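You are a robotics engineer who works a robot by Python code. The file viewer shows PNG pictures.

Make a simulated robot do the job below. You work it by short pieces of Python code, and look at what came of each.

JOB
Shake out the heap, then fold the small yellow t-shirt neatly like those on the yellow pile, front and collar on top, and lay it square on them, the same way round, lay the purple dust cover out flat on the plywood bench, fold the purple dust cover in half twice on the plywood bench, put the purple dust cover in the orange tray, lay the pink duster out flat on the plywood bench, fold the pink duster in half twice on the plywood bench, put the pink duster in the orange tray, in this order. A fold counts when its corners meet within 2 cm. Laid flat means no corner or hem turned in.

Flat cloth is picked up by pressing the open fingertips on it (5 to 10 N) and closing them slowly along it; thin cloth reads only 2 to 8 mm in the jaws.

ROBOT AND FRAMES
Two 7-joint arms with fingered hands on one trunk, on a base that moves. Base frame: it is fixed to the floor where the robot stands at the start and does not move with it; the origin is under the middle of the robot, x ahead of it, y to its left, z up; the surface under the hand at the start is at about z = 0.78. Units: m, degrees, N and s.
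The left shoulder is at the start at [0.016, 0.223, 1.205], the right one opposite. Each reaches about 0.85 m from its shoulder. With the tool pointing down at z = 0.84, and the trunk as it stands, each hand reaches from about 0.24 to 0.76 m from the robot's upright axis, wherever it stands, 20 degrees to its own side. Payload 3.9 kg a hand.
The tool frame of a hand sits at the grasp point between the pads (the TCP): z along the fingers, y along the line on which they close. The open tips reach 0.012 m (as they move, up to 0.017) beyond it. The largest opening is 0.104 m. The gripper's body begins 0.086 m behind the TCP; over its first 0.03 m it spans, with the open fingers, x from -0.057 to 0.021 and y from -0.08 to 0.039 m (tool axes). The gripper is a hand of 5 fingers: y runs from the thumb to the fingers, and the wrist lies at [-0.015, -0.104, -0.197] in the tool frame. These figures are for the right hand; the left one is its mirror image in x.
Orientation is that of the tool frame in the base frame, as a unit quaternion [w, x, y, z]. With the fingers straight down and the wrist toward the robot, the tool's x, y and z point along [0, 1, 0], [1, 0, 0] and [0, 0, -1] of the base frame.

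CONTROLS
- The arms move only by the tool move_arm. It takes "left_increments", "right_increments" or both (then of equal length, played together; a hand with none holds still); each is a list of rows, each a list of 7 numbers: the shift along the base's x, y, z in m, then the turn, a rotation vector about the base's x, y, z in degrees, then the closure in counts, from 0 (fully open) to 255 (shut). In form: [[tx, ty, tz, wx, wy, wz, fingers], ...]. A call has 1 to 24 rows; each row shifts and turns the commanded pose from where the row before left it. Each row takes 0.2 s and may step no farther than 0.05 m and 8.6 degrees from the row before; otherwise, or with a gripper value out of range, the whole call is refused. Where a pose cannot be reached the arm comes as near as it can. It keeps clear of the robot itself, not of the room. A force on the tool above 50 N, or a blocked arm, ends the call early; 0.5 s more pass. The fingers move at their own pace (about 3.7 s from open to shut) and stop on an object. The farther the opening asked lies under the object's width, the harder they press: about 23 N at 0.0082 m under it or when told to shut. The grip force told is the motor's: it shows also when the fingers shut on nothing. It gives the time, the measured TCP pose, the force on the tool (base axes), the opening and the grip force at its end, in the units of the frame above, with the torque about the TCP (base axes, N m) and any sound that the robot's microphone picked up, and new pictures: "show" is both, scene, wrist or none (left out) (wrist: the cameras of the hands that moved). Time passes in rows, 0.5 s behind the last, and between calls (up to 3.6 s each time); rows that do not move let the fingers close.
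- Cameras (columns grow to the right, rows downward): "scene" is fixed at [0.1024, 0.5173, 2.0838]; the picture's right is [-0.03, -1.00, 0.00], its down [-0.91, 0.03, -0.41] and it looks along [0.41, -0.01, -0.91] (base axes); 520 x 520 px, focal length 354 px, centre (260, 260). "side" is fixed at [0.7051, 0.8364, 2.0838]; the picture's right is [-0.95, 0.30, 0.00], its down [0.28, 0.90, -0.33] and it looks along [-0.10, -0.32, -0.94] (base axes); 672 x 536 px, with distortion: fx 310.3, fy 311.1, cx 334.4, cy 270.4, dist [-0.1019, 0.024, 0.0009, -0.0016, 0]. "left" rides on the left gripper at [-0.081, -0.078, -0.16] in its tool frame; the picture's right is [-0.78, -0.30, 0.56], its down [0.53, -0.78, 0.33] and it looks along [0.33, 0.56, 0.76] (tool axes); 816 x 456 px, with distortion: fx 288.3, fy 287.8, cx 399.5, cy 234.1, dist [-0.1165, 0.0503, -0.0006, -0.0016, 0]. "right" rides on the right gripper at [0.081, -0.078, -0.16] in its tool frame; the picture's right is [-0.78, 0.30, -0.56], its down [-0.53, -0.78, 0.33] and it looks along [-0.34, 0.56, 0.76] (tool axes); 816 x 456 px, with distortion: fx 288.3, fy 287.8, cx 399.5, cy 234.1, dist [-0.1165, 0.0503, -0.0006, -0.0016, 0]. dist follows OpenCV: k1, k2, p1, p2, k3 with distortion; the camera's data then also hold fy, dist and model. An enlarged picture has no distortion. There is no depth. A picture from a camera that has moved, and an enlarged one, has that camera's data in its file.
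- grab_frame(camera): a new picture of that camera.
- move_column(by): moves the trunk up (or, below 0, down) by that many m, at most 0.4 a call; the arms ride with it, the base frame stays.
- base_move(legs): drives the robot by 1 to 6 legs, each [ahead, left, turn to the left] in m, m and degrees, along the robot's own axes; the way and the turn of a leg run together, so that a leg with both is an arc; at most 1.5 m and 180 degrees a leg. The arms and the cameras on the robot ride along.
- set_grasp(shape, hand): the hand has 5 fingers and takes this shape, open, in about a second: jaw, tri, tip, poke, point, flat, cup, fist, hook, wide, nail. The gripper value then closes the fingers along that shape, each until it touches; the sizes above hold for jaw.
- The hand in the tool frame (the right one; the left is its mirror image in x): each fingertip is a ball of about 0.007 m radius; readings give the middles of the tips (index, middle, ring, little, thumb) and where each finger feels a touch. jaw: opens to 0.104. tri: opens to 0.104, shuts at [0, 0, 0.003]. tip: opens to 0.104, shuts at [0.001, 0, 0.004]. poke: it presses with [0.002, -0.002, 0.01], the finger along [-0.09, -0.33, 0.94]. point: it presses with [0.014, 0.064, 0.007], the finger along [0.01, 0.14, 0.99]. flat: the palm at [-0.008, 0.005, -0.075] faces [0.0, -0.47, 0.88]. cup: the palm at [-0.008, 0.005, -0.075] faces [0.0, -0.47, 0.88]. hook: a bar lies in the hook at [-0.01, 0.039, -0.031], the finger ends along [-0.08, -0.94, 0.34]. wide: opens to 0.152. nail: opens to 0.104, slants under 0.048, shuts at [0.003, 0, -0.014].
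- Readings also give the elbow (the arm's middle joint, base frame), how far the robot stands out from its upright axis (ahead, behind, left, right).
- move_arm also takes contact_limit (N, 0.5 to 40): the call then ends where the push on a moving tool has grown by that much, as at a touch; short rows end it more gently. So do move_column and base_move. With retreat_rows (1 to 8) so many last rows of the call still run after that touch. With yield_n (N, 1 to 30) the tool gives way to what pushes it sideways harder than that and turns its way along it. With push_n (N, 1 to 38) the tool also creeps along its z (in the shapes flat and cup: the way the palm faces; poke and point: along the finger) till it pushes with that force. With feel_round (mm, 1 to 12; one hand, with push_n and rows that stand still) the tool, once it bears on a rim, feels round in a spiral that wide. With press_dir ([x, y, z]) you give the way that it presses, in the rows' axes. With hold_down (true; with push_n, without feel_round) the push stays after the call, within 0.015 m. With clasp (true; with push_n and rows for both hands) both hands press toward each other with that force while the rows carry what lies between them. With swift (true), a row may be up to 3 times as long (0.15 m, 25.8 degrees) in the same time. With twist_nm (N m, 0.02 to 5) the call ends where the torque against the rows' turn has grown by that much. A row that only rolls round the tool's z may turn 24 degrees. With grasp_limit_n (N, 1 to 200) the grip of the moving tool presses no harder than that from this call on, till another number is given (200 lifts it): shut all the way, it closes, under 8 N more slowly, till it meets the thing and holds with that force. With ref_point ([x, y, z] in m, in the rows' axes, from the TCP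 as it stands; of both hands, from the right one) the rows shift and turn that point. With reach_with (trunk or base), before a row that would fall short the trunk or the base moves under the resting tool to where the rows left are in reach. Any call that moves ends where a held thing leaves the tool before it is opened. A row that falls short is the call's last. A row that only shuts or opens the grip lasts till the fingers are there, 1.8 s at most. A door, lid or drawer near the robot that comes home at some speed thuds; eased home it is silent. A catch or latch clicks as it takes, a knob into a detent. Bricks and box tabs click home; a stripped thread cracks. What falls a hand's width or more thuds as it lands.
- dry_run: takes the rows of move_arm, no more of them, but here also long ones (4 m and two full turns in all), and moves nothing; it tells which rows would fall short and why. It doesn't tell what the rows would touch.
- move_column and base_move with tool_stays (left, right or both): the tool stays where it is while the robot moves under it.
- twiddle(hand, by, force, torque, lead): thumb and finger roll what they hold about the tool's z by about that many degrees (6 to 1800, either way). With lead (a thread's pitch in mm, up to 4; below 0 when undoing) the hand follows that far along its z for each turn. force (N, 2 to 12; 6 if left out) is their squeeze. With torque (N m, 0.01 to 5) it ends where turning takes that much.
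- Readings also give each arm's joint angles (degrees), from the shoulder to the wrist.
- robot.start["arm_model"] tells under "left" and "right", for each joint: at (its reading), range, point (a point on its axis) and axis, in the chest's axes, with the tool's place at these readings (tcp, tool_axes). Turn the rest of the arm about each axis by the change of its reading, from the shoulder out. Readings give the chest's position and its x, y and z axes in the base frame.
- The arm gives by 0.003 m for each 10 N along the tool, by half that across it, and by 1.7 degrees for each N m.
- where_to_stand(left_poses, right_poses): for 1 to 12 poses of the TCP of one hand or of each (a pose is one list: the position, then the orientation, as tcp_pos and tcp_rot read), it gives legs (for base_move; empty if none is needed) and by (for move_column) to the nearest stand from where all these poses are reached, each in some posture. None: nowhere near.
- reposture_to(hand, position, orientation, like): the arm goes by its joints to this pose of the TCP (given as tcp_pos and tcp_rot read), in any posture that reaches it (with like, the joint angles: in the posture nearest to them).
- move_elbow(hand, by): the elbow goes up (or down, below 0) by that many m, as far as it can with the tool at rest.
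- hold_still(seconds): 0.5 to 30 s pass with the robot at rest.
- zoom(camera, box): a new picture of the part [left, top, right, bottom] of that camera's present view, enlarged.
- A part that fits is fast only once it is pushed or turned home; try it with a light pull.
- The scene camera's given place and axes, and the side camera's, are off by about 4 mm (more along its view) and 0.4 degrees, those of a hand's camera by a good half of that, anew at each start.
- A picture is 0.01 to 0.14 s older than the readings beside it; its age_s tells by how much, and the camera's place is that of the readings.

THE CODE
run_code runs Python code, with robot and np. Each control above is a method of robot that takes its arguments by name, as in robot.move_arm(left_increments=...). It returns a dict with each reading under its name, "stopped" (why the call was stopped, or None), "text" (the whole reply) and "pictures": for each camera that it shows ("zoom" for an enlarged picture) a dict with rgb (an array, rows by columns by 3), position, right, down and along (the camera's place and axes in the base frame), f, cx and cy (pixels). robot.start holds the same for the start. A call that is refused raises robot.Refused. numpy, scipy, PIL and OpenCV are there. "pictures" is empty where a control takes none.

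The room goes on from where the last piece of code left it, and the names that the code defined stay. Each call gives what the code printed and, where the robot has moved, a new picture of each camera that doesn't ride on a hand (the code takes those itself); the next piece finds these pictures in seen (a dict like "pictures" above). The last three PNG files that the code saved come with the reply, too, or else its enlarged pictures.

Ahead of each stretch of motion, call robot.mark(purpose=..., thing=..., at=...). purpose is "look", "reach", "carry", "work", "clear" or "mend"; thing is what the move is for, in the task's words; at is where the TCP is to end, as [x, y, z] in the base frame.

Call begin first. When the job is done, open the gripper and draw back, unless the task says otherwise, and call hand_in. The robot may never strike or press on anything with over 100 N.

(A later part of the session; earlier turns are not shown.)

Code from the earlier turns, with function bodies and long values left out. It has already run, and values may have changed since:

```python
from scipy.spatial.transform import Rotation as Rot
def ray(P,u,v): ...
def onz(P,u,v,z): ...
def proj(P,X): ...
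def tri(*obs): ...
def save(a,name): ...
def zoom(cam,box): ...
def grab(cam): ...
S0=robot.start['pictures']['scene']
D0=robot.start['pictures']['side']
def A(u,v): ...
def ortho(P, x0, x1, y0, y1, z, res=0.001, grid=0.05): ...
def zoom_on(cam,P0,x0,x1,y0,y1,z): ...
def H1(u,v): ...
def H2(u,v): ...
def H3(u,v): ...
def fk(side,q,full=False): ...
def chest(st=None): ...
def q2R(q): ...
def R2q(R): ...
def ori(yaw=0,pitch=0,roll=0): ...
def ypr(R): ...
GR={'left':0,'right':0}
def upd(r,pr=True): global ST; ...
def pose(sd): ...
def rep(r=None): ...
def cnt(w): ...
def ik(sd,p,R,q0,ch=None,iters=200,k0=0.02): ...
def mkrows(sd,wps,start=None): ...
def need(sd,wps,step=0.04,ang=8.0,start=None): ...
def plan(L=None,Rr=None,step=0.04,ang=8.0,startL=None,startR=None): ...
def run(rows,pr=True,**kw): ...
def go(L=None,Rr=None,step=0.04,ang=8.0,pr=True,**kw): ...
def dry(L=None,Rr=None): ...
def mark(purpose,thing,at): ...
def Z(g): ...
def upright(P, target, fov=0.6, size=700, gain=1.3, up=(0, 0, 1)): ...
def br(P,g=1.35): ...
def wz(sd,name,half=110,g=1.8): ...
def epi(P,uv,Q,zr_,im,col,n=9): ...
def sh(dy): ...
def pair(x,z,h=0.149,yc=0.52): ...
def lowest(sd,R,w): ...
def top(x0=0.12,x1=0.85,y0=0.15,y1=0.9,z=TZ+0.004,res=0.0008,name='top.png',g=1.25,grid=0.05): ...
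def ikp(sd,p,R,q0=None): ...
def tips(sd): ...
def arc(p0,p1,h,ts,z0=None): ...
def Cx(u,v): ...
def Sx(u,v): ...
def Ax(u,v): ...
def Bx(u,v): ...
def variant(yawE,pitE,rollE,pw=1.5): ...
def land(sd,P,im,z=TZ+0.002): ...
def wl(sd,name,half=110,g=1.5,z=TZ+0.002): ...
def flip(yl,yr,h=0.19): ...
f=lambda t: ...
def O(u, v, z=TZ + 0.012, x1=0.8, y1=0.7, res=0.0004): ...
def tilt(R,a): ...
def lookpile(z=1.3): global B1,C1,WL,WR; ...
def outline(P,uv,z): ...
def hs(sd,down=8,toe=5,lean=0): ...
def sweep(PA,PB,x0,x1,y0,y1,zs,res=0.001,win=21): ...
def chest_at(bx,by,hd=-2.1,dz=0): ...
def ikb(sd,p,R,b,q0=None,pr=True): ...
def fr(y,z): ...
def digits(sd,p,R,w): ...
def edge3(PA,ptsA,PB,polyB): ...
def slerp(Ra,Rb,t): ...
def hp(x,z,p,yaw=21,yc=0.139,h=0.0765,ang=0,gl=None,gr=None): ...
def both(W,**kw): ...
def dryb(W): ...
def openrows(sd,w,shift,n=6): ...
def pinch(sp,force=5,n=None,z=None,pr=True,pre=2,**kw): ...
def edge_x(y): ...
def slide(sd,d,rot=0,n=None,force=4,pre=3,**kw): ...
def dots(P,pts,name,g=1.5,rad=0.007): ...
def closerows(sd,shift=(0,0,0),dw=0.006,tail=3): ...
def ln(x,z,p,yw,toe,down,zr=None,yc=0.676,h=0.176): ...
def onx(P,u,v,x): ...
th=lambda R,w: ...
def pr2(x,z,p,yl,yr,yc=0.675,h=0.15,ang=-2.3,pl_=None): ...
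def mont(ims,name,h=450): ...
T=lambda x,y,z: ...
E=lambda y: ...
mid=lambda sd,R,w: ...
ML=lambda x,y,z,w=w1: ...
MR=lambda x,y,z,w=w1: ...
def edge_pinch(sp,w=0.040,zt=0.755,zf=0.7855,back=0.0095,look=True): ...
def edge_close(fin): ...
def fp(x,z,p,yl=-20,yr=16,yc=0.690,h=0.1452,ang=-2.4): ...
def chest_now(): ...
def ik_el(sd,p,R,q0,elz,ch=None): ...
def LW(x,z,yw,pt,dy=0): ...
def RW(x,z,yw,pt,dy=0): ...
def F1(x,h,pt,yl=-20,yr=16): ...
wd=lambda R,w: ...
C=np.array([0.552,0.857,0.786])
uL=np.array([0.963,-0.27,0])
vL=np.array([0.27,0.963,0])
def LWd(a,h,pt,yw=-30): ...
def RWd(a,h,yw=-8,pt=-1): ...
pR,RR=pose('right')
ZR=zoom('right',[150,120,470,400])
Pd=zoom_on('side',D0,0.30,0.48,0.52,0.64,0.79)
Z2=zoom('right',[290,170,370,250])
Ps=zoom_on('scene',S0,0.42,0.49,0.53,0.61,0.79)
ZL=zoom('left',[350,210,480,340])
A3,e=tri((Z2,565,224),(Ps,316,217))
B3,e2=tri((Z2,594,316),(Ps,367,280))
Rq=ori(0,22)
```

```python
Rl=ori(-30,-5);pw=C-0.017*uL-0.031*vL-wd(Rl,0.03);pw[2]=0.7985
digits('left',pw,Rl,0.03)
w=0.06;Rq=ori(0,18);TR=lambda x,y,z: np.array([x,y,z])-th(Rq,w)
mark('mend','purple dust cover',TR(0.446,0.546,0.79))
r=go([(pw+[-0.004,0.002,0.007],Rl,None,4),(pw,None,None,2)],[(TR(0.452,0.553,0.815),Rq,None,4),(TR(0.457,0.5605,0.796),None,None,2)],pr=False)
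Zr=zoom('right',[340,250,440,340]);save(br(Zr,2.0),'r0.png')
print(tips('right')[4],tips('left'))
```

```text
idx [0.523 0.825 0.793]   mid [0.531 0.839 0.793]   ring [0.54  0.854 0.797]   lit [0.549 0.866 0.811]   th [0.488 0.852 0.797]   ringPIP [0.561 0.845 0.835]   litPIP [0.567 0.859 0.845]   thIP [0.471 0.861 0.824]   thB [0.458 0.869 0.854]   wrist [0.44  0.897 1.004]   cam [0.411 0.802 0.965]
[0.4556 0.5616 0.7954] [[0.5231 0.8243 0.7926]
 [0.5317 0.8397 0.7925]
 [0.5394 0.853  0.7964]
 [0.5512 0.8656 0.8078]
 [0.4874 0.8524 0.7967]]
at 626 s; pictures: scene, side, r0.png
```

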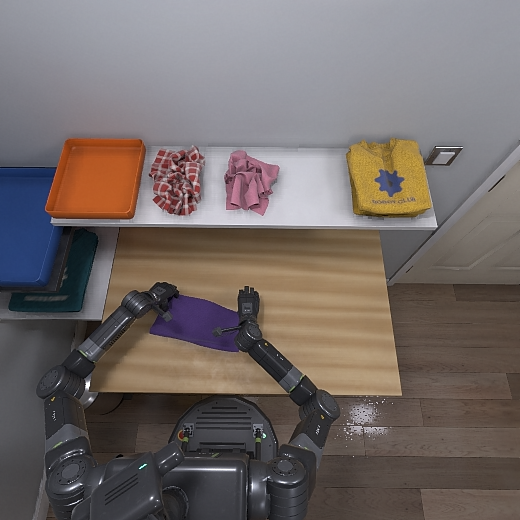

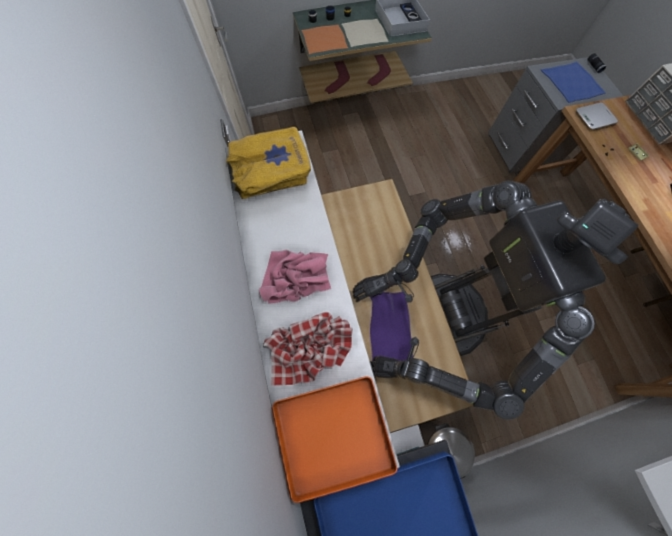

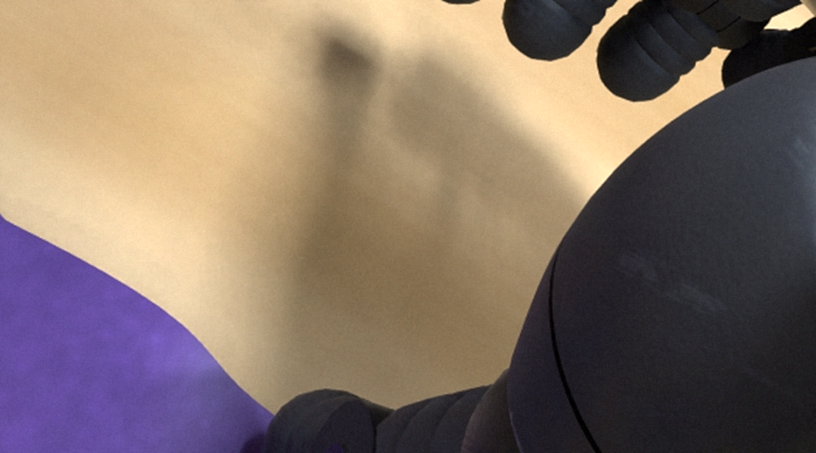

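```python
gl_,gr_=GR['left'],GR['right']
R_=[Z(gr_)]*4+[[-0.0016,-0.005,0,0,0,0,gr_]]*3+[[-0.003,0,0,0,0,0,gr_]]*2
r=run({'left_increments':[Z(gl_)]*len(R_),'right_increments':R_},push_n=3,press_dir=[0,0,-1]);print(r['stopped'],tips('right')[4])
Zr=zoom('right',[310,280,450,400]);save(br(Zr,2.2),'r0.png')
Pd=zoom_on('side',D0,0.30,0.48,0.52,0.64,0.79);save(br(Pd,2.2),'d.png')
P=top(0.25,0.62,0.48,0.97,name='top.png',res=0.0005,grid=0.05)
```

```text
| left joints allow a turn about the tool's z of: [70.0, -130.0]
  | right joints allow a turn about the tool's z of: [110.0, -60.0]
  | stops so far: 1, the hardest at 63 N
  L [0.5069 0.8395 0.7957] ypr [-30.  -5.  -0.] F [-0.4, -1.0, 3.6] w 0.0293 g 0.1 q [49, 34, -58, 81, 50, -57, 11] el [0.194, 1.075, 1.021]
  R [0.4805 0.5462 0.8048] ypr [ 0. 18.  0.] F [1.4, 0.9, 2.8] w 0.0588 g 0.0 q [28, 27, -48, 99, -4, -59, 55] el [0.098, 0.324, 0.942]
  t 628.5 base [-0.0509, 0.6886, -2.0] chest [-0.0739, 0.6906, 1.2021]
None [0.4458 0.5453 0.7903]
at 628 s; pictures: scene, side, r0.png, d.png, top.png
```

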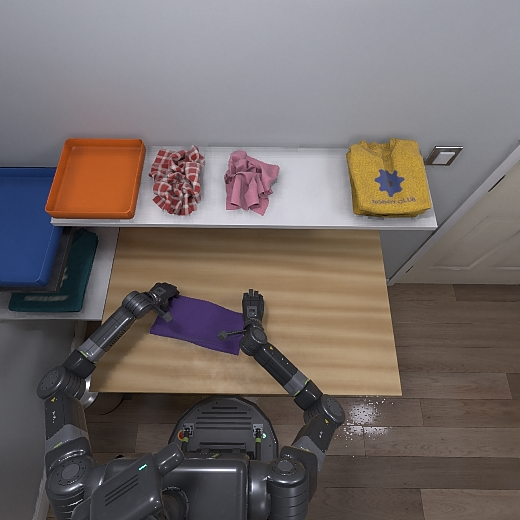

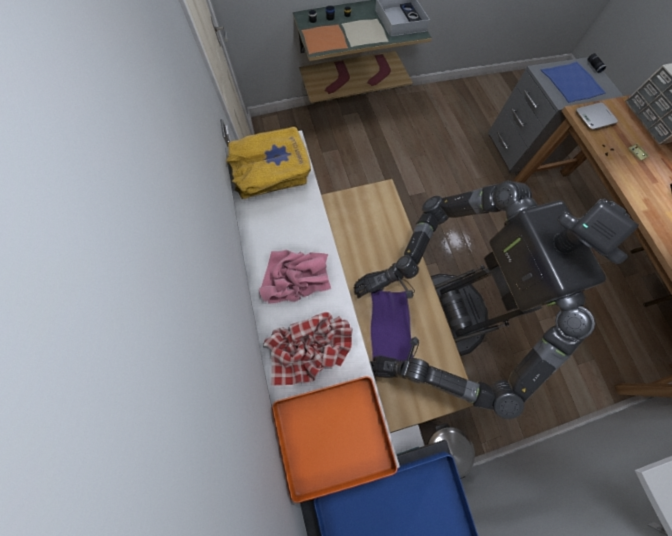

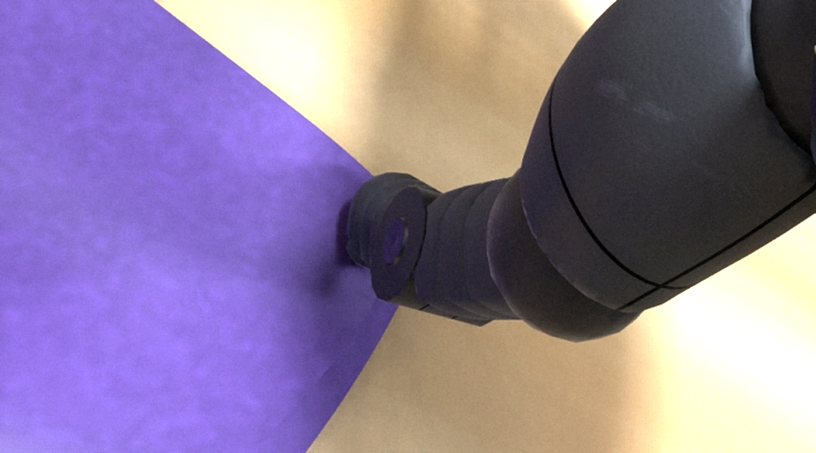

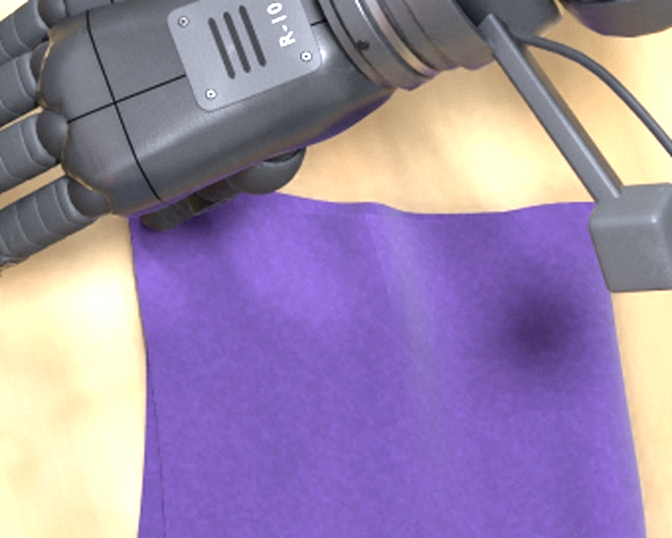

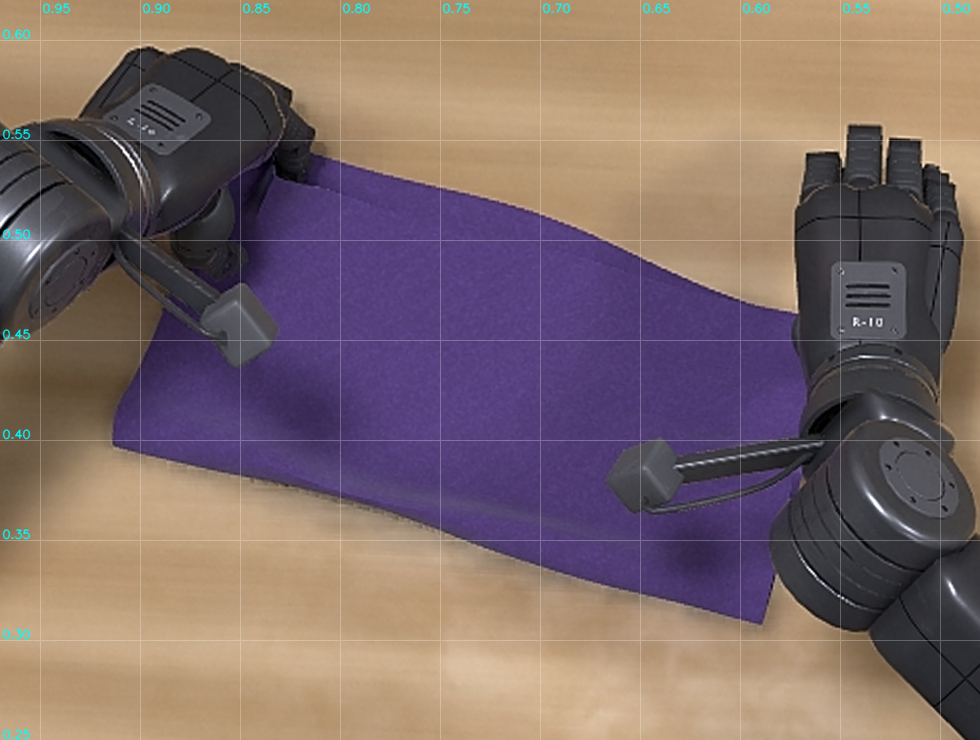

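```python
Rl=ori(-20,14);pw=C-0.010*uL-0.026*vL-wd(Rl,0.03);pw[2]=0.8065
digits('left',pw,Rl,0.03)
mark('mend','purple dust cover',pw)
pL,RL=pose('left')
r=go([(pL+[0.002,0,0.012],ori(-27,0),None,2),(pw+[0,0,0.003],ori(-22,10),None,3),(pw+[0,0,-0.004],Rl,None,2)],None,pr=False)
ZL=zoom('left',[350,210,500,350]);save(br(ZL,1.9),'l0.png')
g0=GR['left'];n=7;w_=0.058;yd=Rl[:,1].copy();s=yd*(w_-0.03)/2/n
rows=[Z(g0)]*3+[[s[0],s[1],s[2],0,0,0,int(g)] for g in np.linspace(g0,cnt(w_),n+1)[1:]]+[Z(cnt(w_))]*2
r=run({'left_increments':rows},push_n=6,press_dir=[0,0,-1]);print(r['stopped'],tips('left'))
ZL=zoom('left',[350,190,520,360]);save(br(ZL,1.9),'l.png')
P=top(0.25,0.62,0.48,0.97,name='top.png',res=0.0005,grid=0.05)
```

```text
idx [0.533 0.826 0.808]   mid [0.539 0.842 0.808]   ring [0.544 0.859 0.812]   lit [0.546 0.874 0.825]   th [0.495 0.847 0.798]   ringPIP [0.554 0.858 0.855]   litPIP [0.554 0.874 0.864]   thIP [0.47  0.856 0.817]   thB [0.447 0.864 0.84 ]   wrist [0.38  0.905 0.972]   cam [0.379 0.803 0.943]
  | left joints allow a turn about the tool's z of: [120.0, -170.0]
  | stops so far: 1, the hardest at 63 N
  L [0.5286 0.8355 0.8039] ypr [-20.  14.   0.] F [0.5, 0.0, 7.1] w 0.0626 g 0.0 q [38, 36, -52, 88, 27, -43, 30] el [0.155, 1.084, 0.989]
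  R [0.4799 0.5455 0.8048] ypr [ 0. 18.  0.] F [0.7, 0.1, 2.8] w 0.059 g 0.1 q [28, 27, -48, 99, -4, -59, 55] el [0.098, 0.323, 0.942]
  t 633.9 base [-0.0509, 0.6886, -2.0] chest [-0.0745, 0.6904, 1.2021]
None [[0.5596 0.8181 0.8084]
 [0.5657 0.8335 0.8084]
 [0.5718 0.8486 0.8121]
 [0.5749 0.864  0.825 ]
 [0.4939 0.8481 0.7916]]
at 634 s; pictures: scene, side, l0.png, l.png, top.png
```

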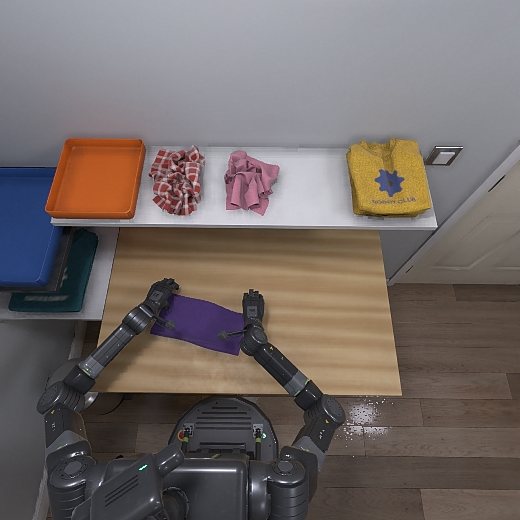

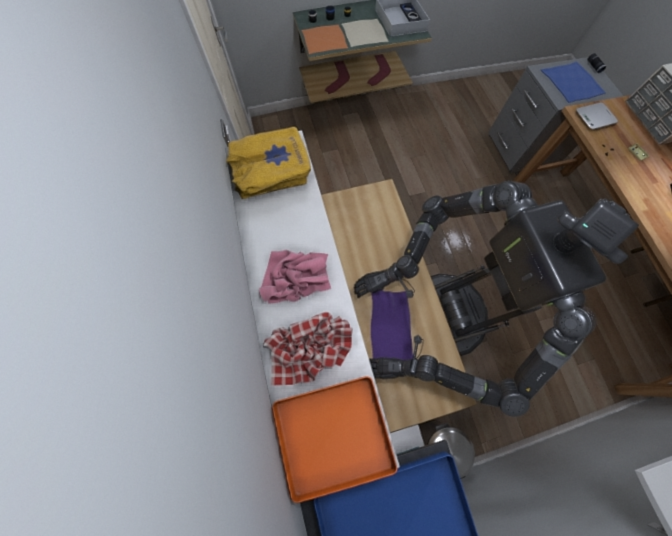

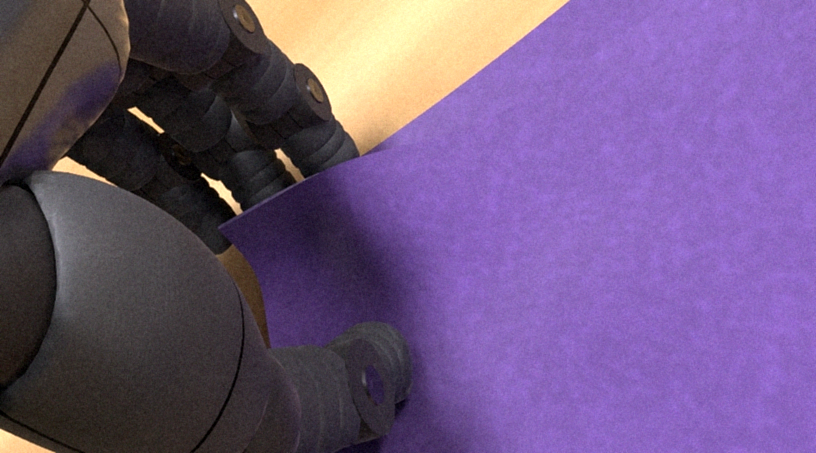

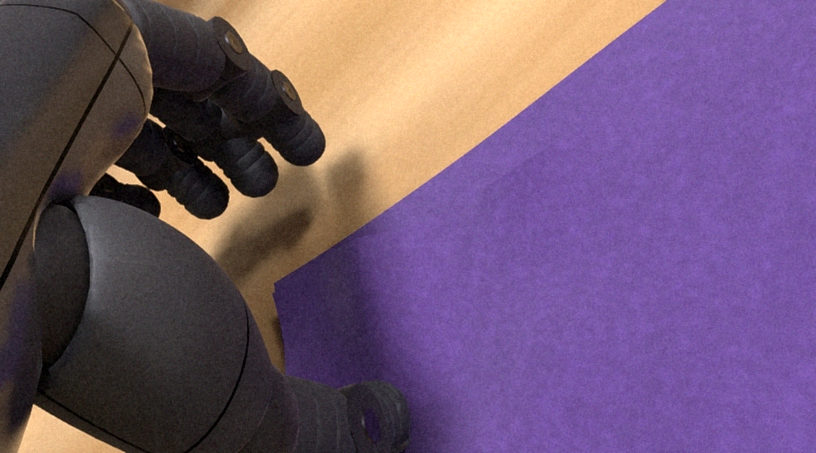

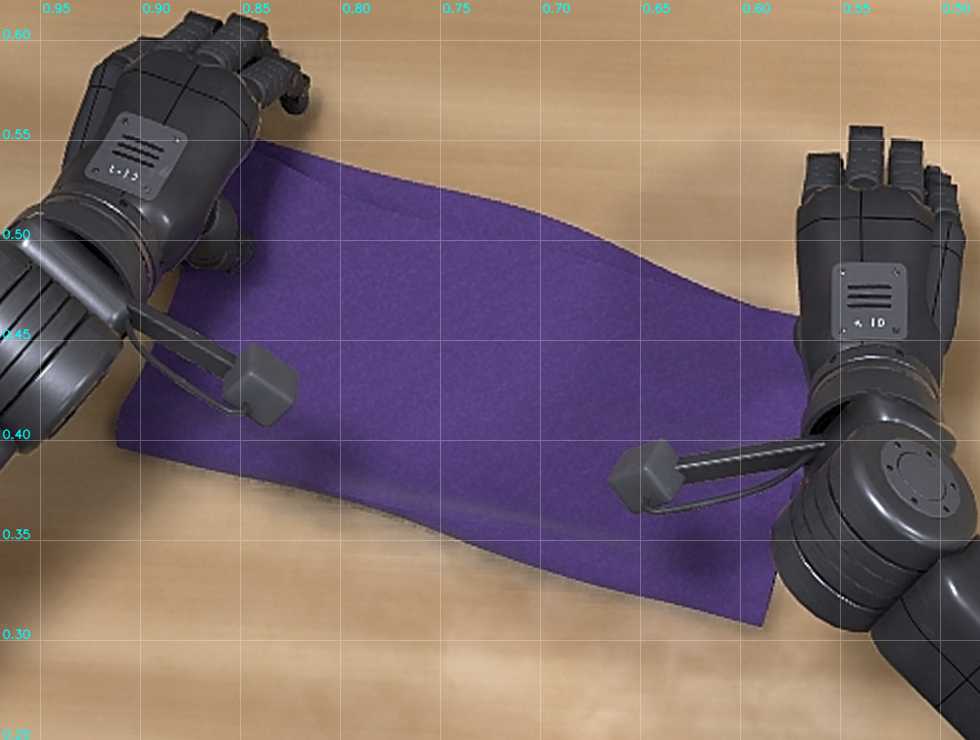

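```python
pL,RL=pose('left');pR,RR=pose('right')
mark('clear','purple dust cover',pL+[0,0.02,0.05])
r=go([(pL+[0,0,0.015],None,None,2),(pL+[0.015,0.04,0.05],ori(-5,6),cnt(0.072),3)],[(pR+[0,0,0.015],None,None,2),(pR+[0.0,0.0,0.05],ori(25,8),cnt(0.06),3)],pr=False)
r=robot.base_move(legs=[[-0.098,-0.028,0]]);upd(r);rep()
P=top(0.25,0.62,0.48,0.97,name='top.png',res=0.0005,grid=0.05)
Pd=zoom_on('side',D0,0.28,0.56,0.5,0.92,0.79);save(br(Pd,1.8),'d.png')
```

```text
| stops so far: 1, the hardest at 63 N
  L [0.4447 0.8517 0.8486] ypr [-5.  6.  0.] F [0.1, 0.3, 0.3] w 0.071 g 0.1 q [44, 35, -47, 89, 26, -63, 39] el [0.077, 1.055, 1.006]
  R [0.3814 0.5216 0.853 ] ypr [25.  8. -0.] F [0.2, -0.3, -0.3] w 0.0624 g 0.0 q [43, 37, -53, 98, 37, -56, 24] el [0.042, 0.253, 1.0061]
  t 637.6 base [-0.1504, 0.662, -2.2] chest [-0.1717, 0.6664, 1.2021]
  L [0.4447 0.8517 0.8486] ypr [-5.  6.  0.] F [0.1, 0.3, 0.3] w 0.071 g 0.1 q [44, 35, -47, 89, 26, -63, 39] el [0.077, 1.055, 1.006]
  R [0.3814 0.5216 0.853 ] ypr [25.  8. -0.] F [0.2, -0.3, -0.3] w 0.0624 g 0.0 q [43, 37, -53, 98, 37, -56, 24] el [0.042, 0.253, 1.0061]
  t 637.6 base [-0.1504, 0.662, -2.2] chest [-0.1717, 0.6664, 1.2021]
at 638 s; pictures: scene, side, top.png, d.png
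```

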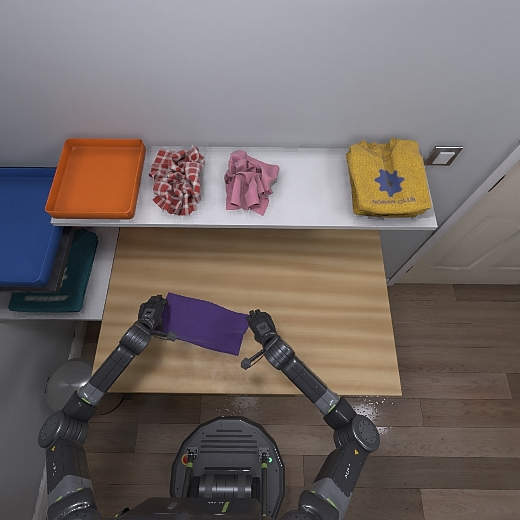

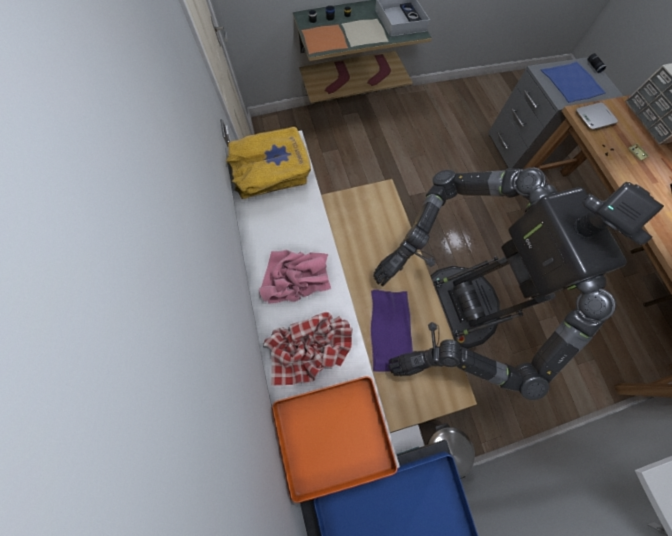

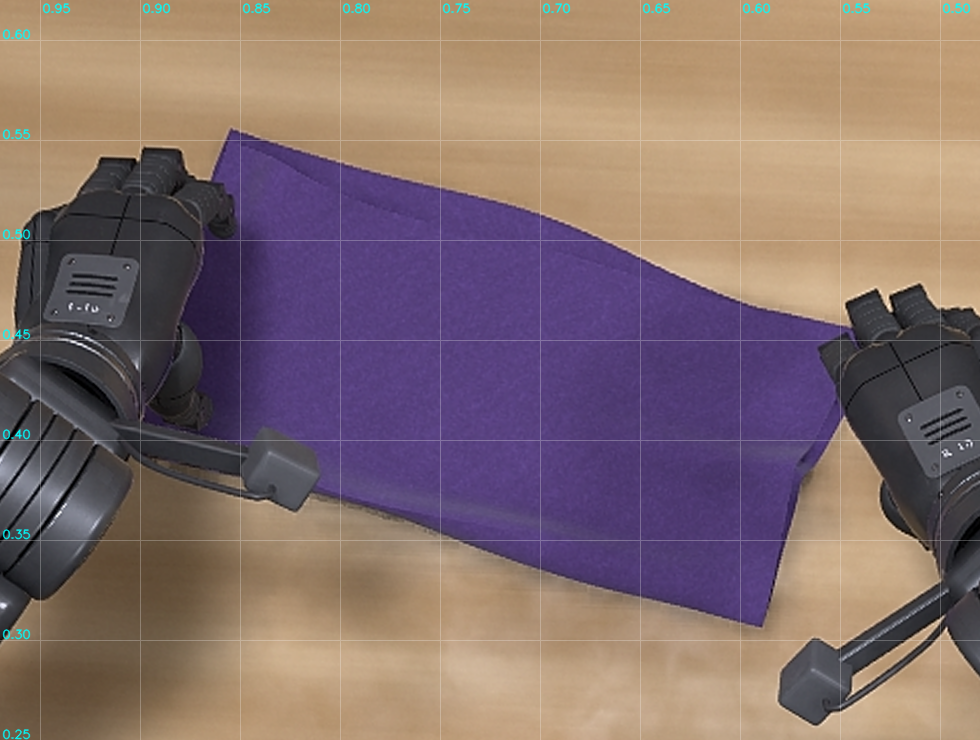

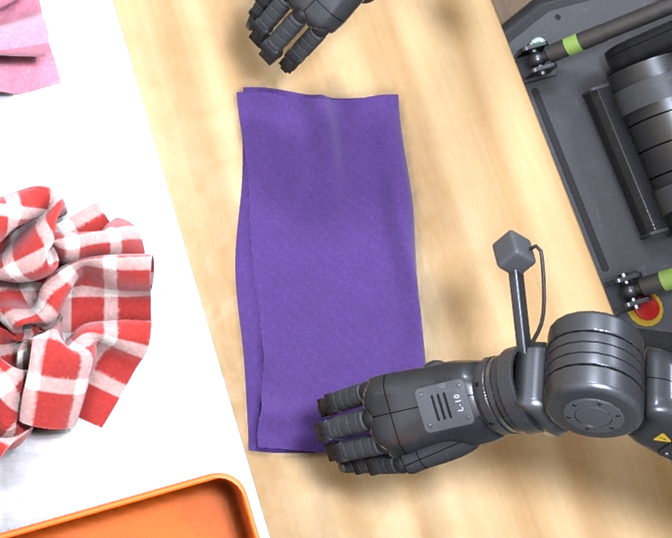

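```python
def swing(c0,a0,c1,a1,holds,n,z=0.796):
    """holds {sd:(along,across,yaw0)}; returns waypoints per hand"""
    out={}
    for sd,(al,ac,yw,pt) in holds.items():
        W=[]
        for t in np.linspace(0,1,n+1):
            c=np.array(c0)*(1-t)+np.array(c1)*t;a=np.radians(a0+(a1-a0)*t)
            vv=np.array([np.cos(a),np.sin(a)]);uu=np.array([vv[1],-vv[0]])
            W.append((np.r_[c+al*vv+ac*uu,z],ori(yw+(a1-a0)*t,pt),None))
        out[sd]=W
    return out
SW=swing((0.4235,0.722),73.3,(0.3235,0.655),-2.3,{'left':(0.112,0.0,5,1),'right':(-0.088,-0.012,82,1)},14)
for sd in SW:
    digits(sd,SW[sd][0][0],SW[sd][0][1],0.072 if sd=='left' else 0.06);digits(sd,SW[sd][-1][0],SW[sd][-1][1],0.072 if sd=='left' else 0.06)
hi=lambda w,h: (w[0]+[0,0,h],w[1],None)
dry([hi(SW['left'][0],0.02)]+SW['left'],[hi(SW['right'][0],0.02)]+SW['right'])
```

```text
idx [0.499 0.827 0.793]   mid [0.498 0.844 0.793]   ring [0.496 0.861 0.797]   lit [0.495 0.876 0.811]   th [0.413 0.826 0.792]   ringPIP [0.506 0.865 0.837]   litPIP [0.501 0.879 0.847]   thIP [0.4   0.824 0.817]   thB [0.394 0.824 0.845]   wrist [0.347 0.835 0.991]   cam [0.382 0.742 0.955]
   idx [0.444 0.608 0.793]   mid [0.46  0.614 0.793]   ring [0.476 0.619 0.797]   lit [0.49  0.624 0.811]   th [0.421 0.691 0.792]   ringPIP [0.482 0.611 0.837]   litPIP [0.495 0.619 0.847]   thIP [0.417 0.703 0.817]   thB [0.415 0.709 0.845]   wrist [0.414 0.757 0.991]   cam [0.332 0.7   0.955]
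   idx [0.386 0.679 0.793]   mid [0.403 0.676 0.793]   ring [0.42  0.674 0.797]   lit [0.434 0.672 0.811]   th [0.382 0.605 0.792]   ringPIP [0.424 0.686 0.837]   litPIP [0.439 0.681 0.847]   thIP [0.379 0.589 0.817]   thB [0.378 0.58  0.845]   wrist [0.387 0.533 0.991]   cam [0.295 0.572 0.955]
   idx [0.272 0.681 0.793]   mid [0.274 0.664 0.793]   ring [0.276 0.647 0.797]   lit [0.277 0.632 0.811]   th [0.199 0.666 0.792]   ringPIP [0.289 0.645 0.837]   litPIP [0.287 0.63  0.847]   thIP [0.184 0.665 0.817]   thB [0.175 0.664 0.845]   wrist [0.131 0.644 0.991]   cam [0.147 0.742 0.955]
every row is in reach
at 638 s; pictures: scene, side
```

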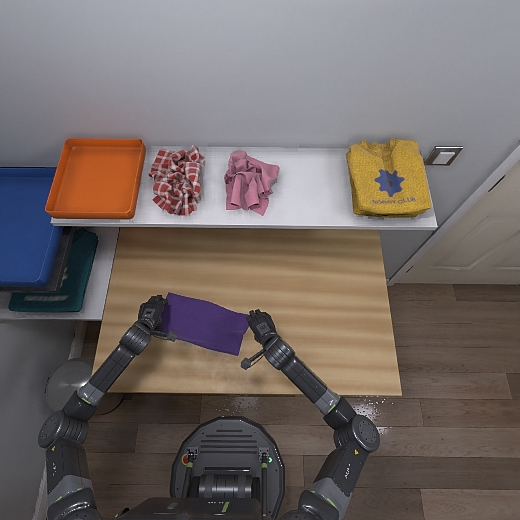

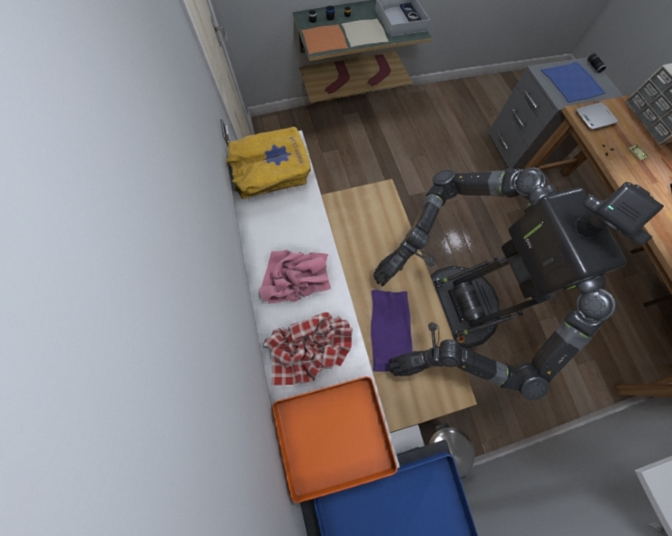

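```python
def swing_rows(SW,i0,i1,pre=0):
    rows={}
    for sd,W in SW.items():
        R_=[Z(GR[sd])]*pre
        for i in range(i0,i1):
            d=W[i+1][0]-W[i][0];rv=np.degrees(Rot.from_matrix(W[i+1][1]@W[i][1].T).as_rotvec())
            R_.append([float(d[0]),float(d[1]),0,0,0,float(rv[2]),GR[sd]])
        rows[sd+'_increments']=R_
    return rows
mark('reach','purple dust cover',SW['right'][0][0])
r=go([hi(SW['left'][0],0.018),hi(SW['left'][0],0.002)+(2,)],[hi(SW['right'][0],0.022),hi(SW['right'][0],0.002)+(2,)],pr=False)
mark('work','purple dust cover',SW['right'][-1][0])
r=run(swing_rows(SW,0,5,pre=4),push_n=4,press_dir=[0,0,-1]);print(r['stopped'])
P=top(0.15,0.62,0.48,0.97,name='top.png',res=0.0006,grid=0.05)
Pd=zoom_on('side',D0,0.22,0.56,0.5,0.92,0.79);save(br(Pd,1.8),'d.png')
```

```text
| left joints allow a turn about the tool's z of: [60.0, -100.0]
  | right joints allow a turn about the tool's z of: [120.0, -110.0]
  | stops so far: 1, the hardest at 63 N
  L [0.4637 0.7794 0.7944] ypr [-22.   1.  -0.] F [-0.6, 1.3, 4.4] w 0.0744 g 5.3 q [49, 24, -52, 70, 39, -53, 16] el [0.112, 0.995, 1.003]
  R [0.3194 0.6424 0.7935] ypr [55.  1. -0.] F [1.2, -1.0, 5.0] w 0.0389 g 0.5 q [46, 25, -65, 90, 51, -53, -2] el [0.074, 0.311, 0.993]
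  t 643.2 base [-0.1503, 0.6621, -2.2] chest [-0.173, 0.6665, 1.2021]
None
at 644 s; pictures: scene, side, top.png, d.png
```

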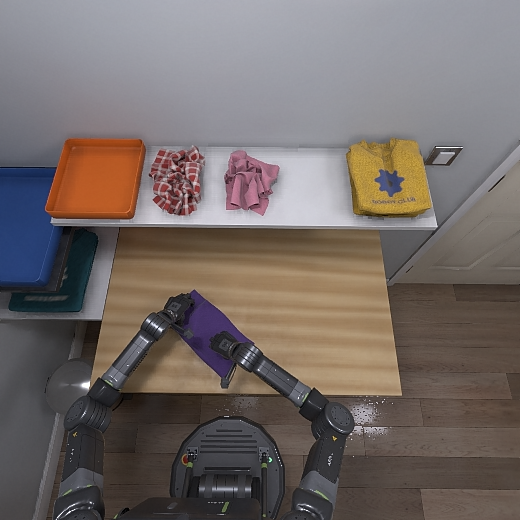

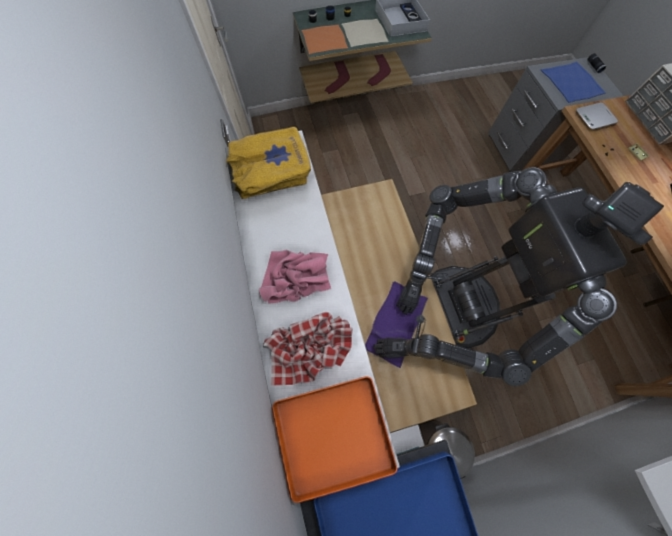

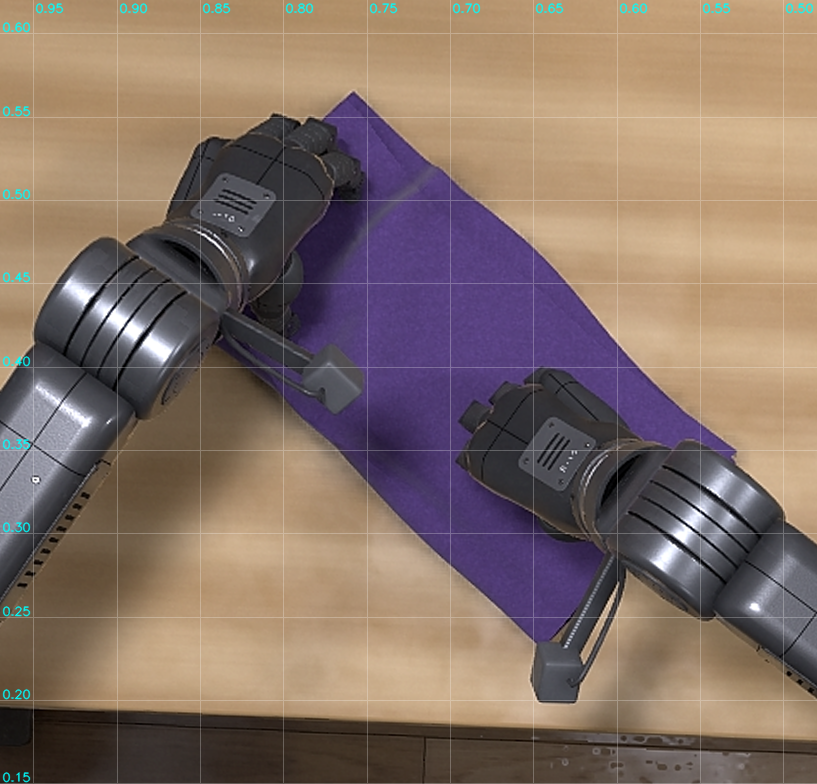

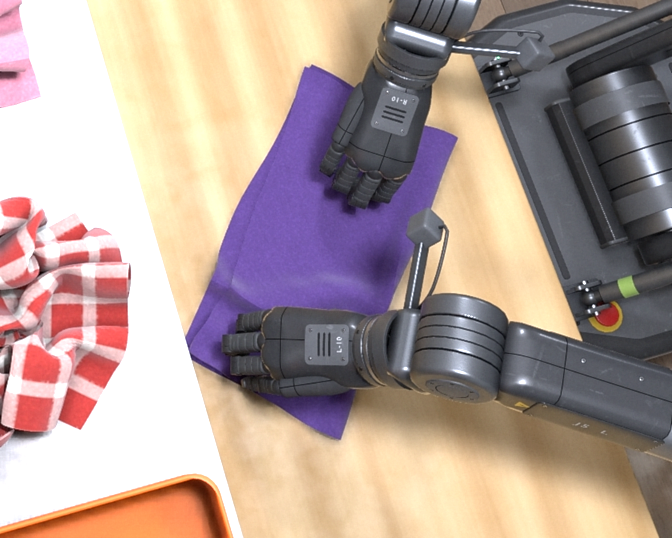

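```python
rows=swing_rows(SW,5,14)
for i in range(4):
    a=np.radians(73.3-5.4*(5.5+i));rows['left_increments'][i][0]+=0.0015*np.cos(a);rows['left_increments'][i][1]+=0.0015*np.sin(a)
r=run(rows,push_n=3.5,press_dir=[0,0,-1]);print(r['stopped'],tips('right'))
P=top(0.10,0.56,0.48,0.90,name='top.png',res=0.0006,grid=0.05)
Pd=zoom_on('side',D0,0.12,0.52,0.52,0.80,0.79);save(br(Pd,1.8),'d.png')
g=grab('right');save(br(g,1.6),'r.png')
```

```text
| left joints allow a turn about the tool's z of: [20.0, -130.0]
  | right joints allow a turn about the tool's z of: [50.0, -200.0]
  | stops so far: 1, the hardest at 63 N
  L [0.4387 0.6531 0.7943] ypr [-71.   1.  -0.] F [0.3, 0.6, 2.2] w 0.0614 g 0.1 q [57, 8, -54, 46, 74, -57, -48] el [0.153, 0.905, 1.029]
  R [0.2361 0.6699 0.7932] ypr [ 6.  1. -0.] F [1.0, -1.0, 3.5] w 0.0343 g 0.5 q [26, 13, -62, 109, -2, -87, 56] el [0.002, 0.379, 0.914]
  t 646.3 base [-0.1503, 0.662, -2.2] chest [-0.1726, 0.6664, 1.2021]
None [[0.2591 0.6781 0.789 ]
 [0.2606 0.6611 0.7895]
 [0.2567 0.6444 0.794 ]
 [0.2615 0.6292 0.8057]
 [0.2115 0.6664 0.7904]]
at 647 s; pictures: scene, side, top.png, d.png, r.png
```

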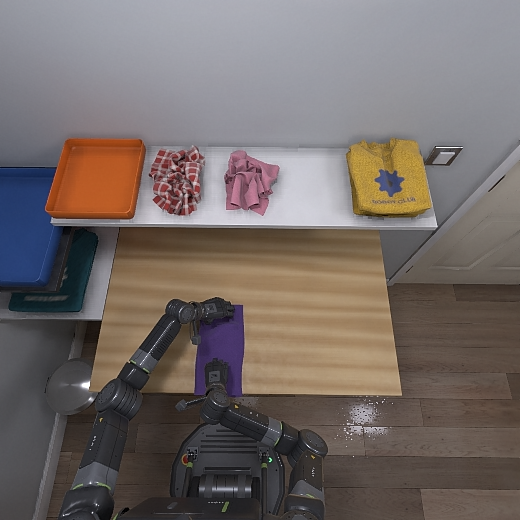

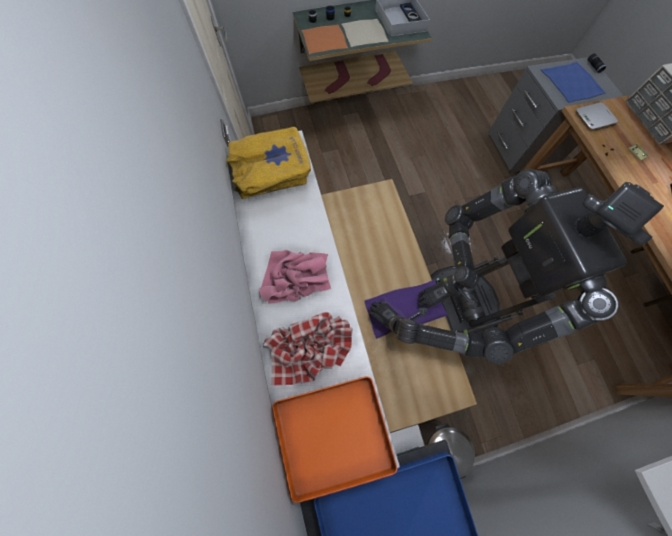

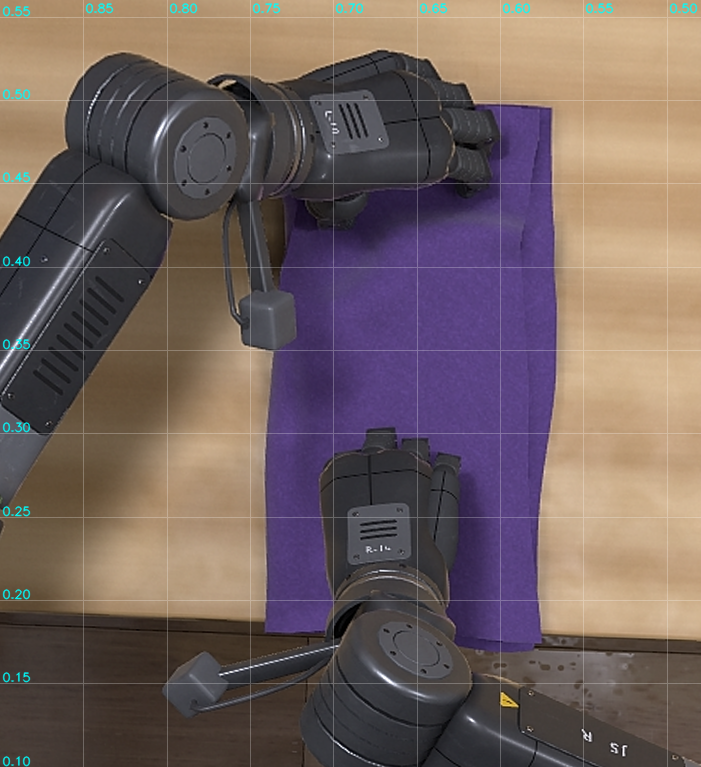

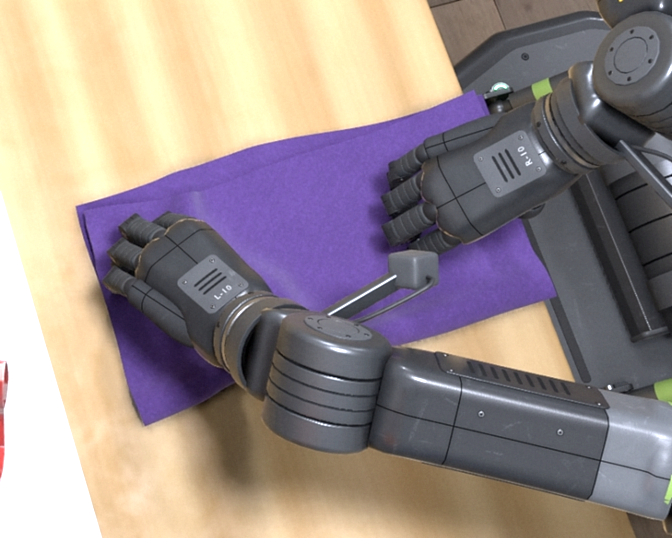

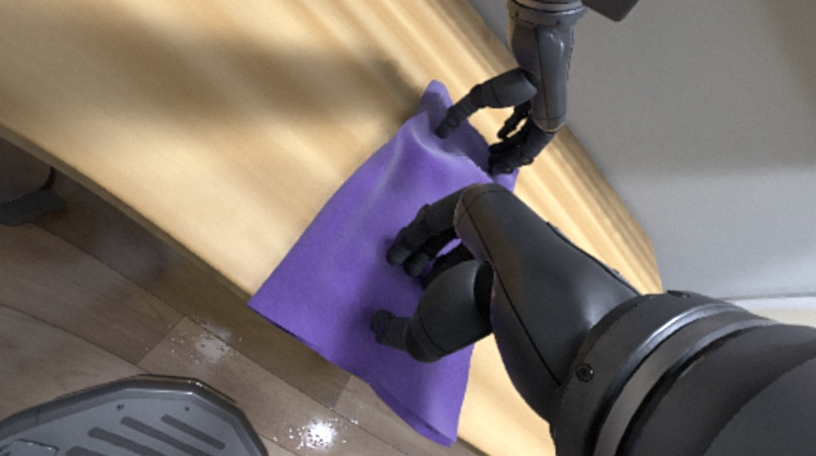

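```python
gl_,gr_=GR['left'],GR['right']
mark('work','purple dust cover',pose('right')[0]+[-0.013,0,0])
r=run({'left_increments':[Z(gl_)]*2+[[-0.003,0,0,0,0,0,gl_]],'right_increments':[[-0.0043,0,0,0,0,0,gr_]]*3},push_n=3.5,press_dir=[0,0,-1],pr=False)
pL,RL=pose('left');pR,RR=pose('right')
mark('clear','purple dust cover',pR+[-0.04,-0.08,0.05])
WL=[(pL+[0,0,0.006],None,cnt(0.06),1),(pL+[0,0.005,0.03],None,None,2),([0.33,0.76,0.86],ori(-52,22),cnt(0.05))]
WR=[(pR+[0,0,0.006],None,cnt(0.04),1),(pR+[0,-0.003,0.03],None,None,2),([0.20,0.56,0.855],ori(24,28),cnt(0.05))]
r=go(WL,WR)
P=top(0.10,0.56,0.48,0.90,name='top.png',res=0.0005,grid=0.05)
Pd=zoom_on('side',D0,0.12,0.52,0.52,0.80,0.79);save(br(Pd,1.8),'d.png')
g=grab('right');g2=grab('left');mont([br(g2,1.4),br(g,1.6)],'lr.png',456)
```

```text
| left joints allow a turn about the tool's z of: [180.0, -110.0]
  | right joints allow a turn about the tool's z of: [100.0, -80.0]
  | stops so far: 1, the hardest at 63 N
  L [0.3297 0.7604 0.859 ] ypr [-52.  22.   0.] F [-0.4, 0.2, 0.1] w 0.0506 g 0.0 q [27, 43, -41, 105, 63, -38, -16] el [0.004, 1.097, 0.985]
  R [0.1989 0.5601 0.8529] ypr [24. 28.  0.] F [0.0, 0.1, -0.5] w 0.048 g 0.0 q [12, 50, -59, 133, -20, -49, 62] el [-0.099, 0.2, 0.985]
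  t 651.0 base [-0.1503, 0.6621, -2.2] chest [-0.1739, 0.6664, 1.2023]
at 651 s; pictures: scene, side, top.png, d.png, lr.png
```

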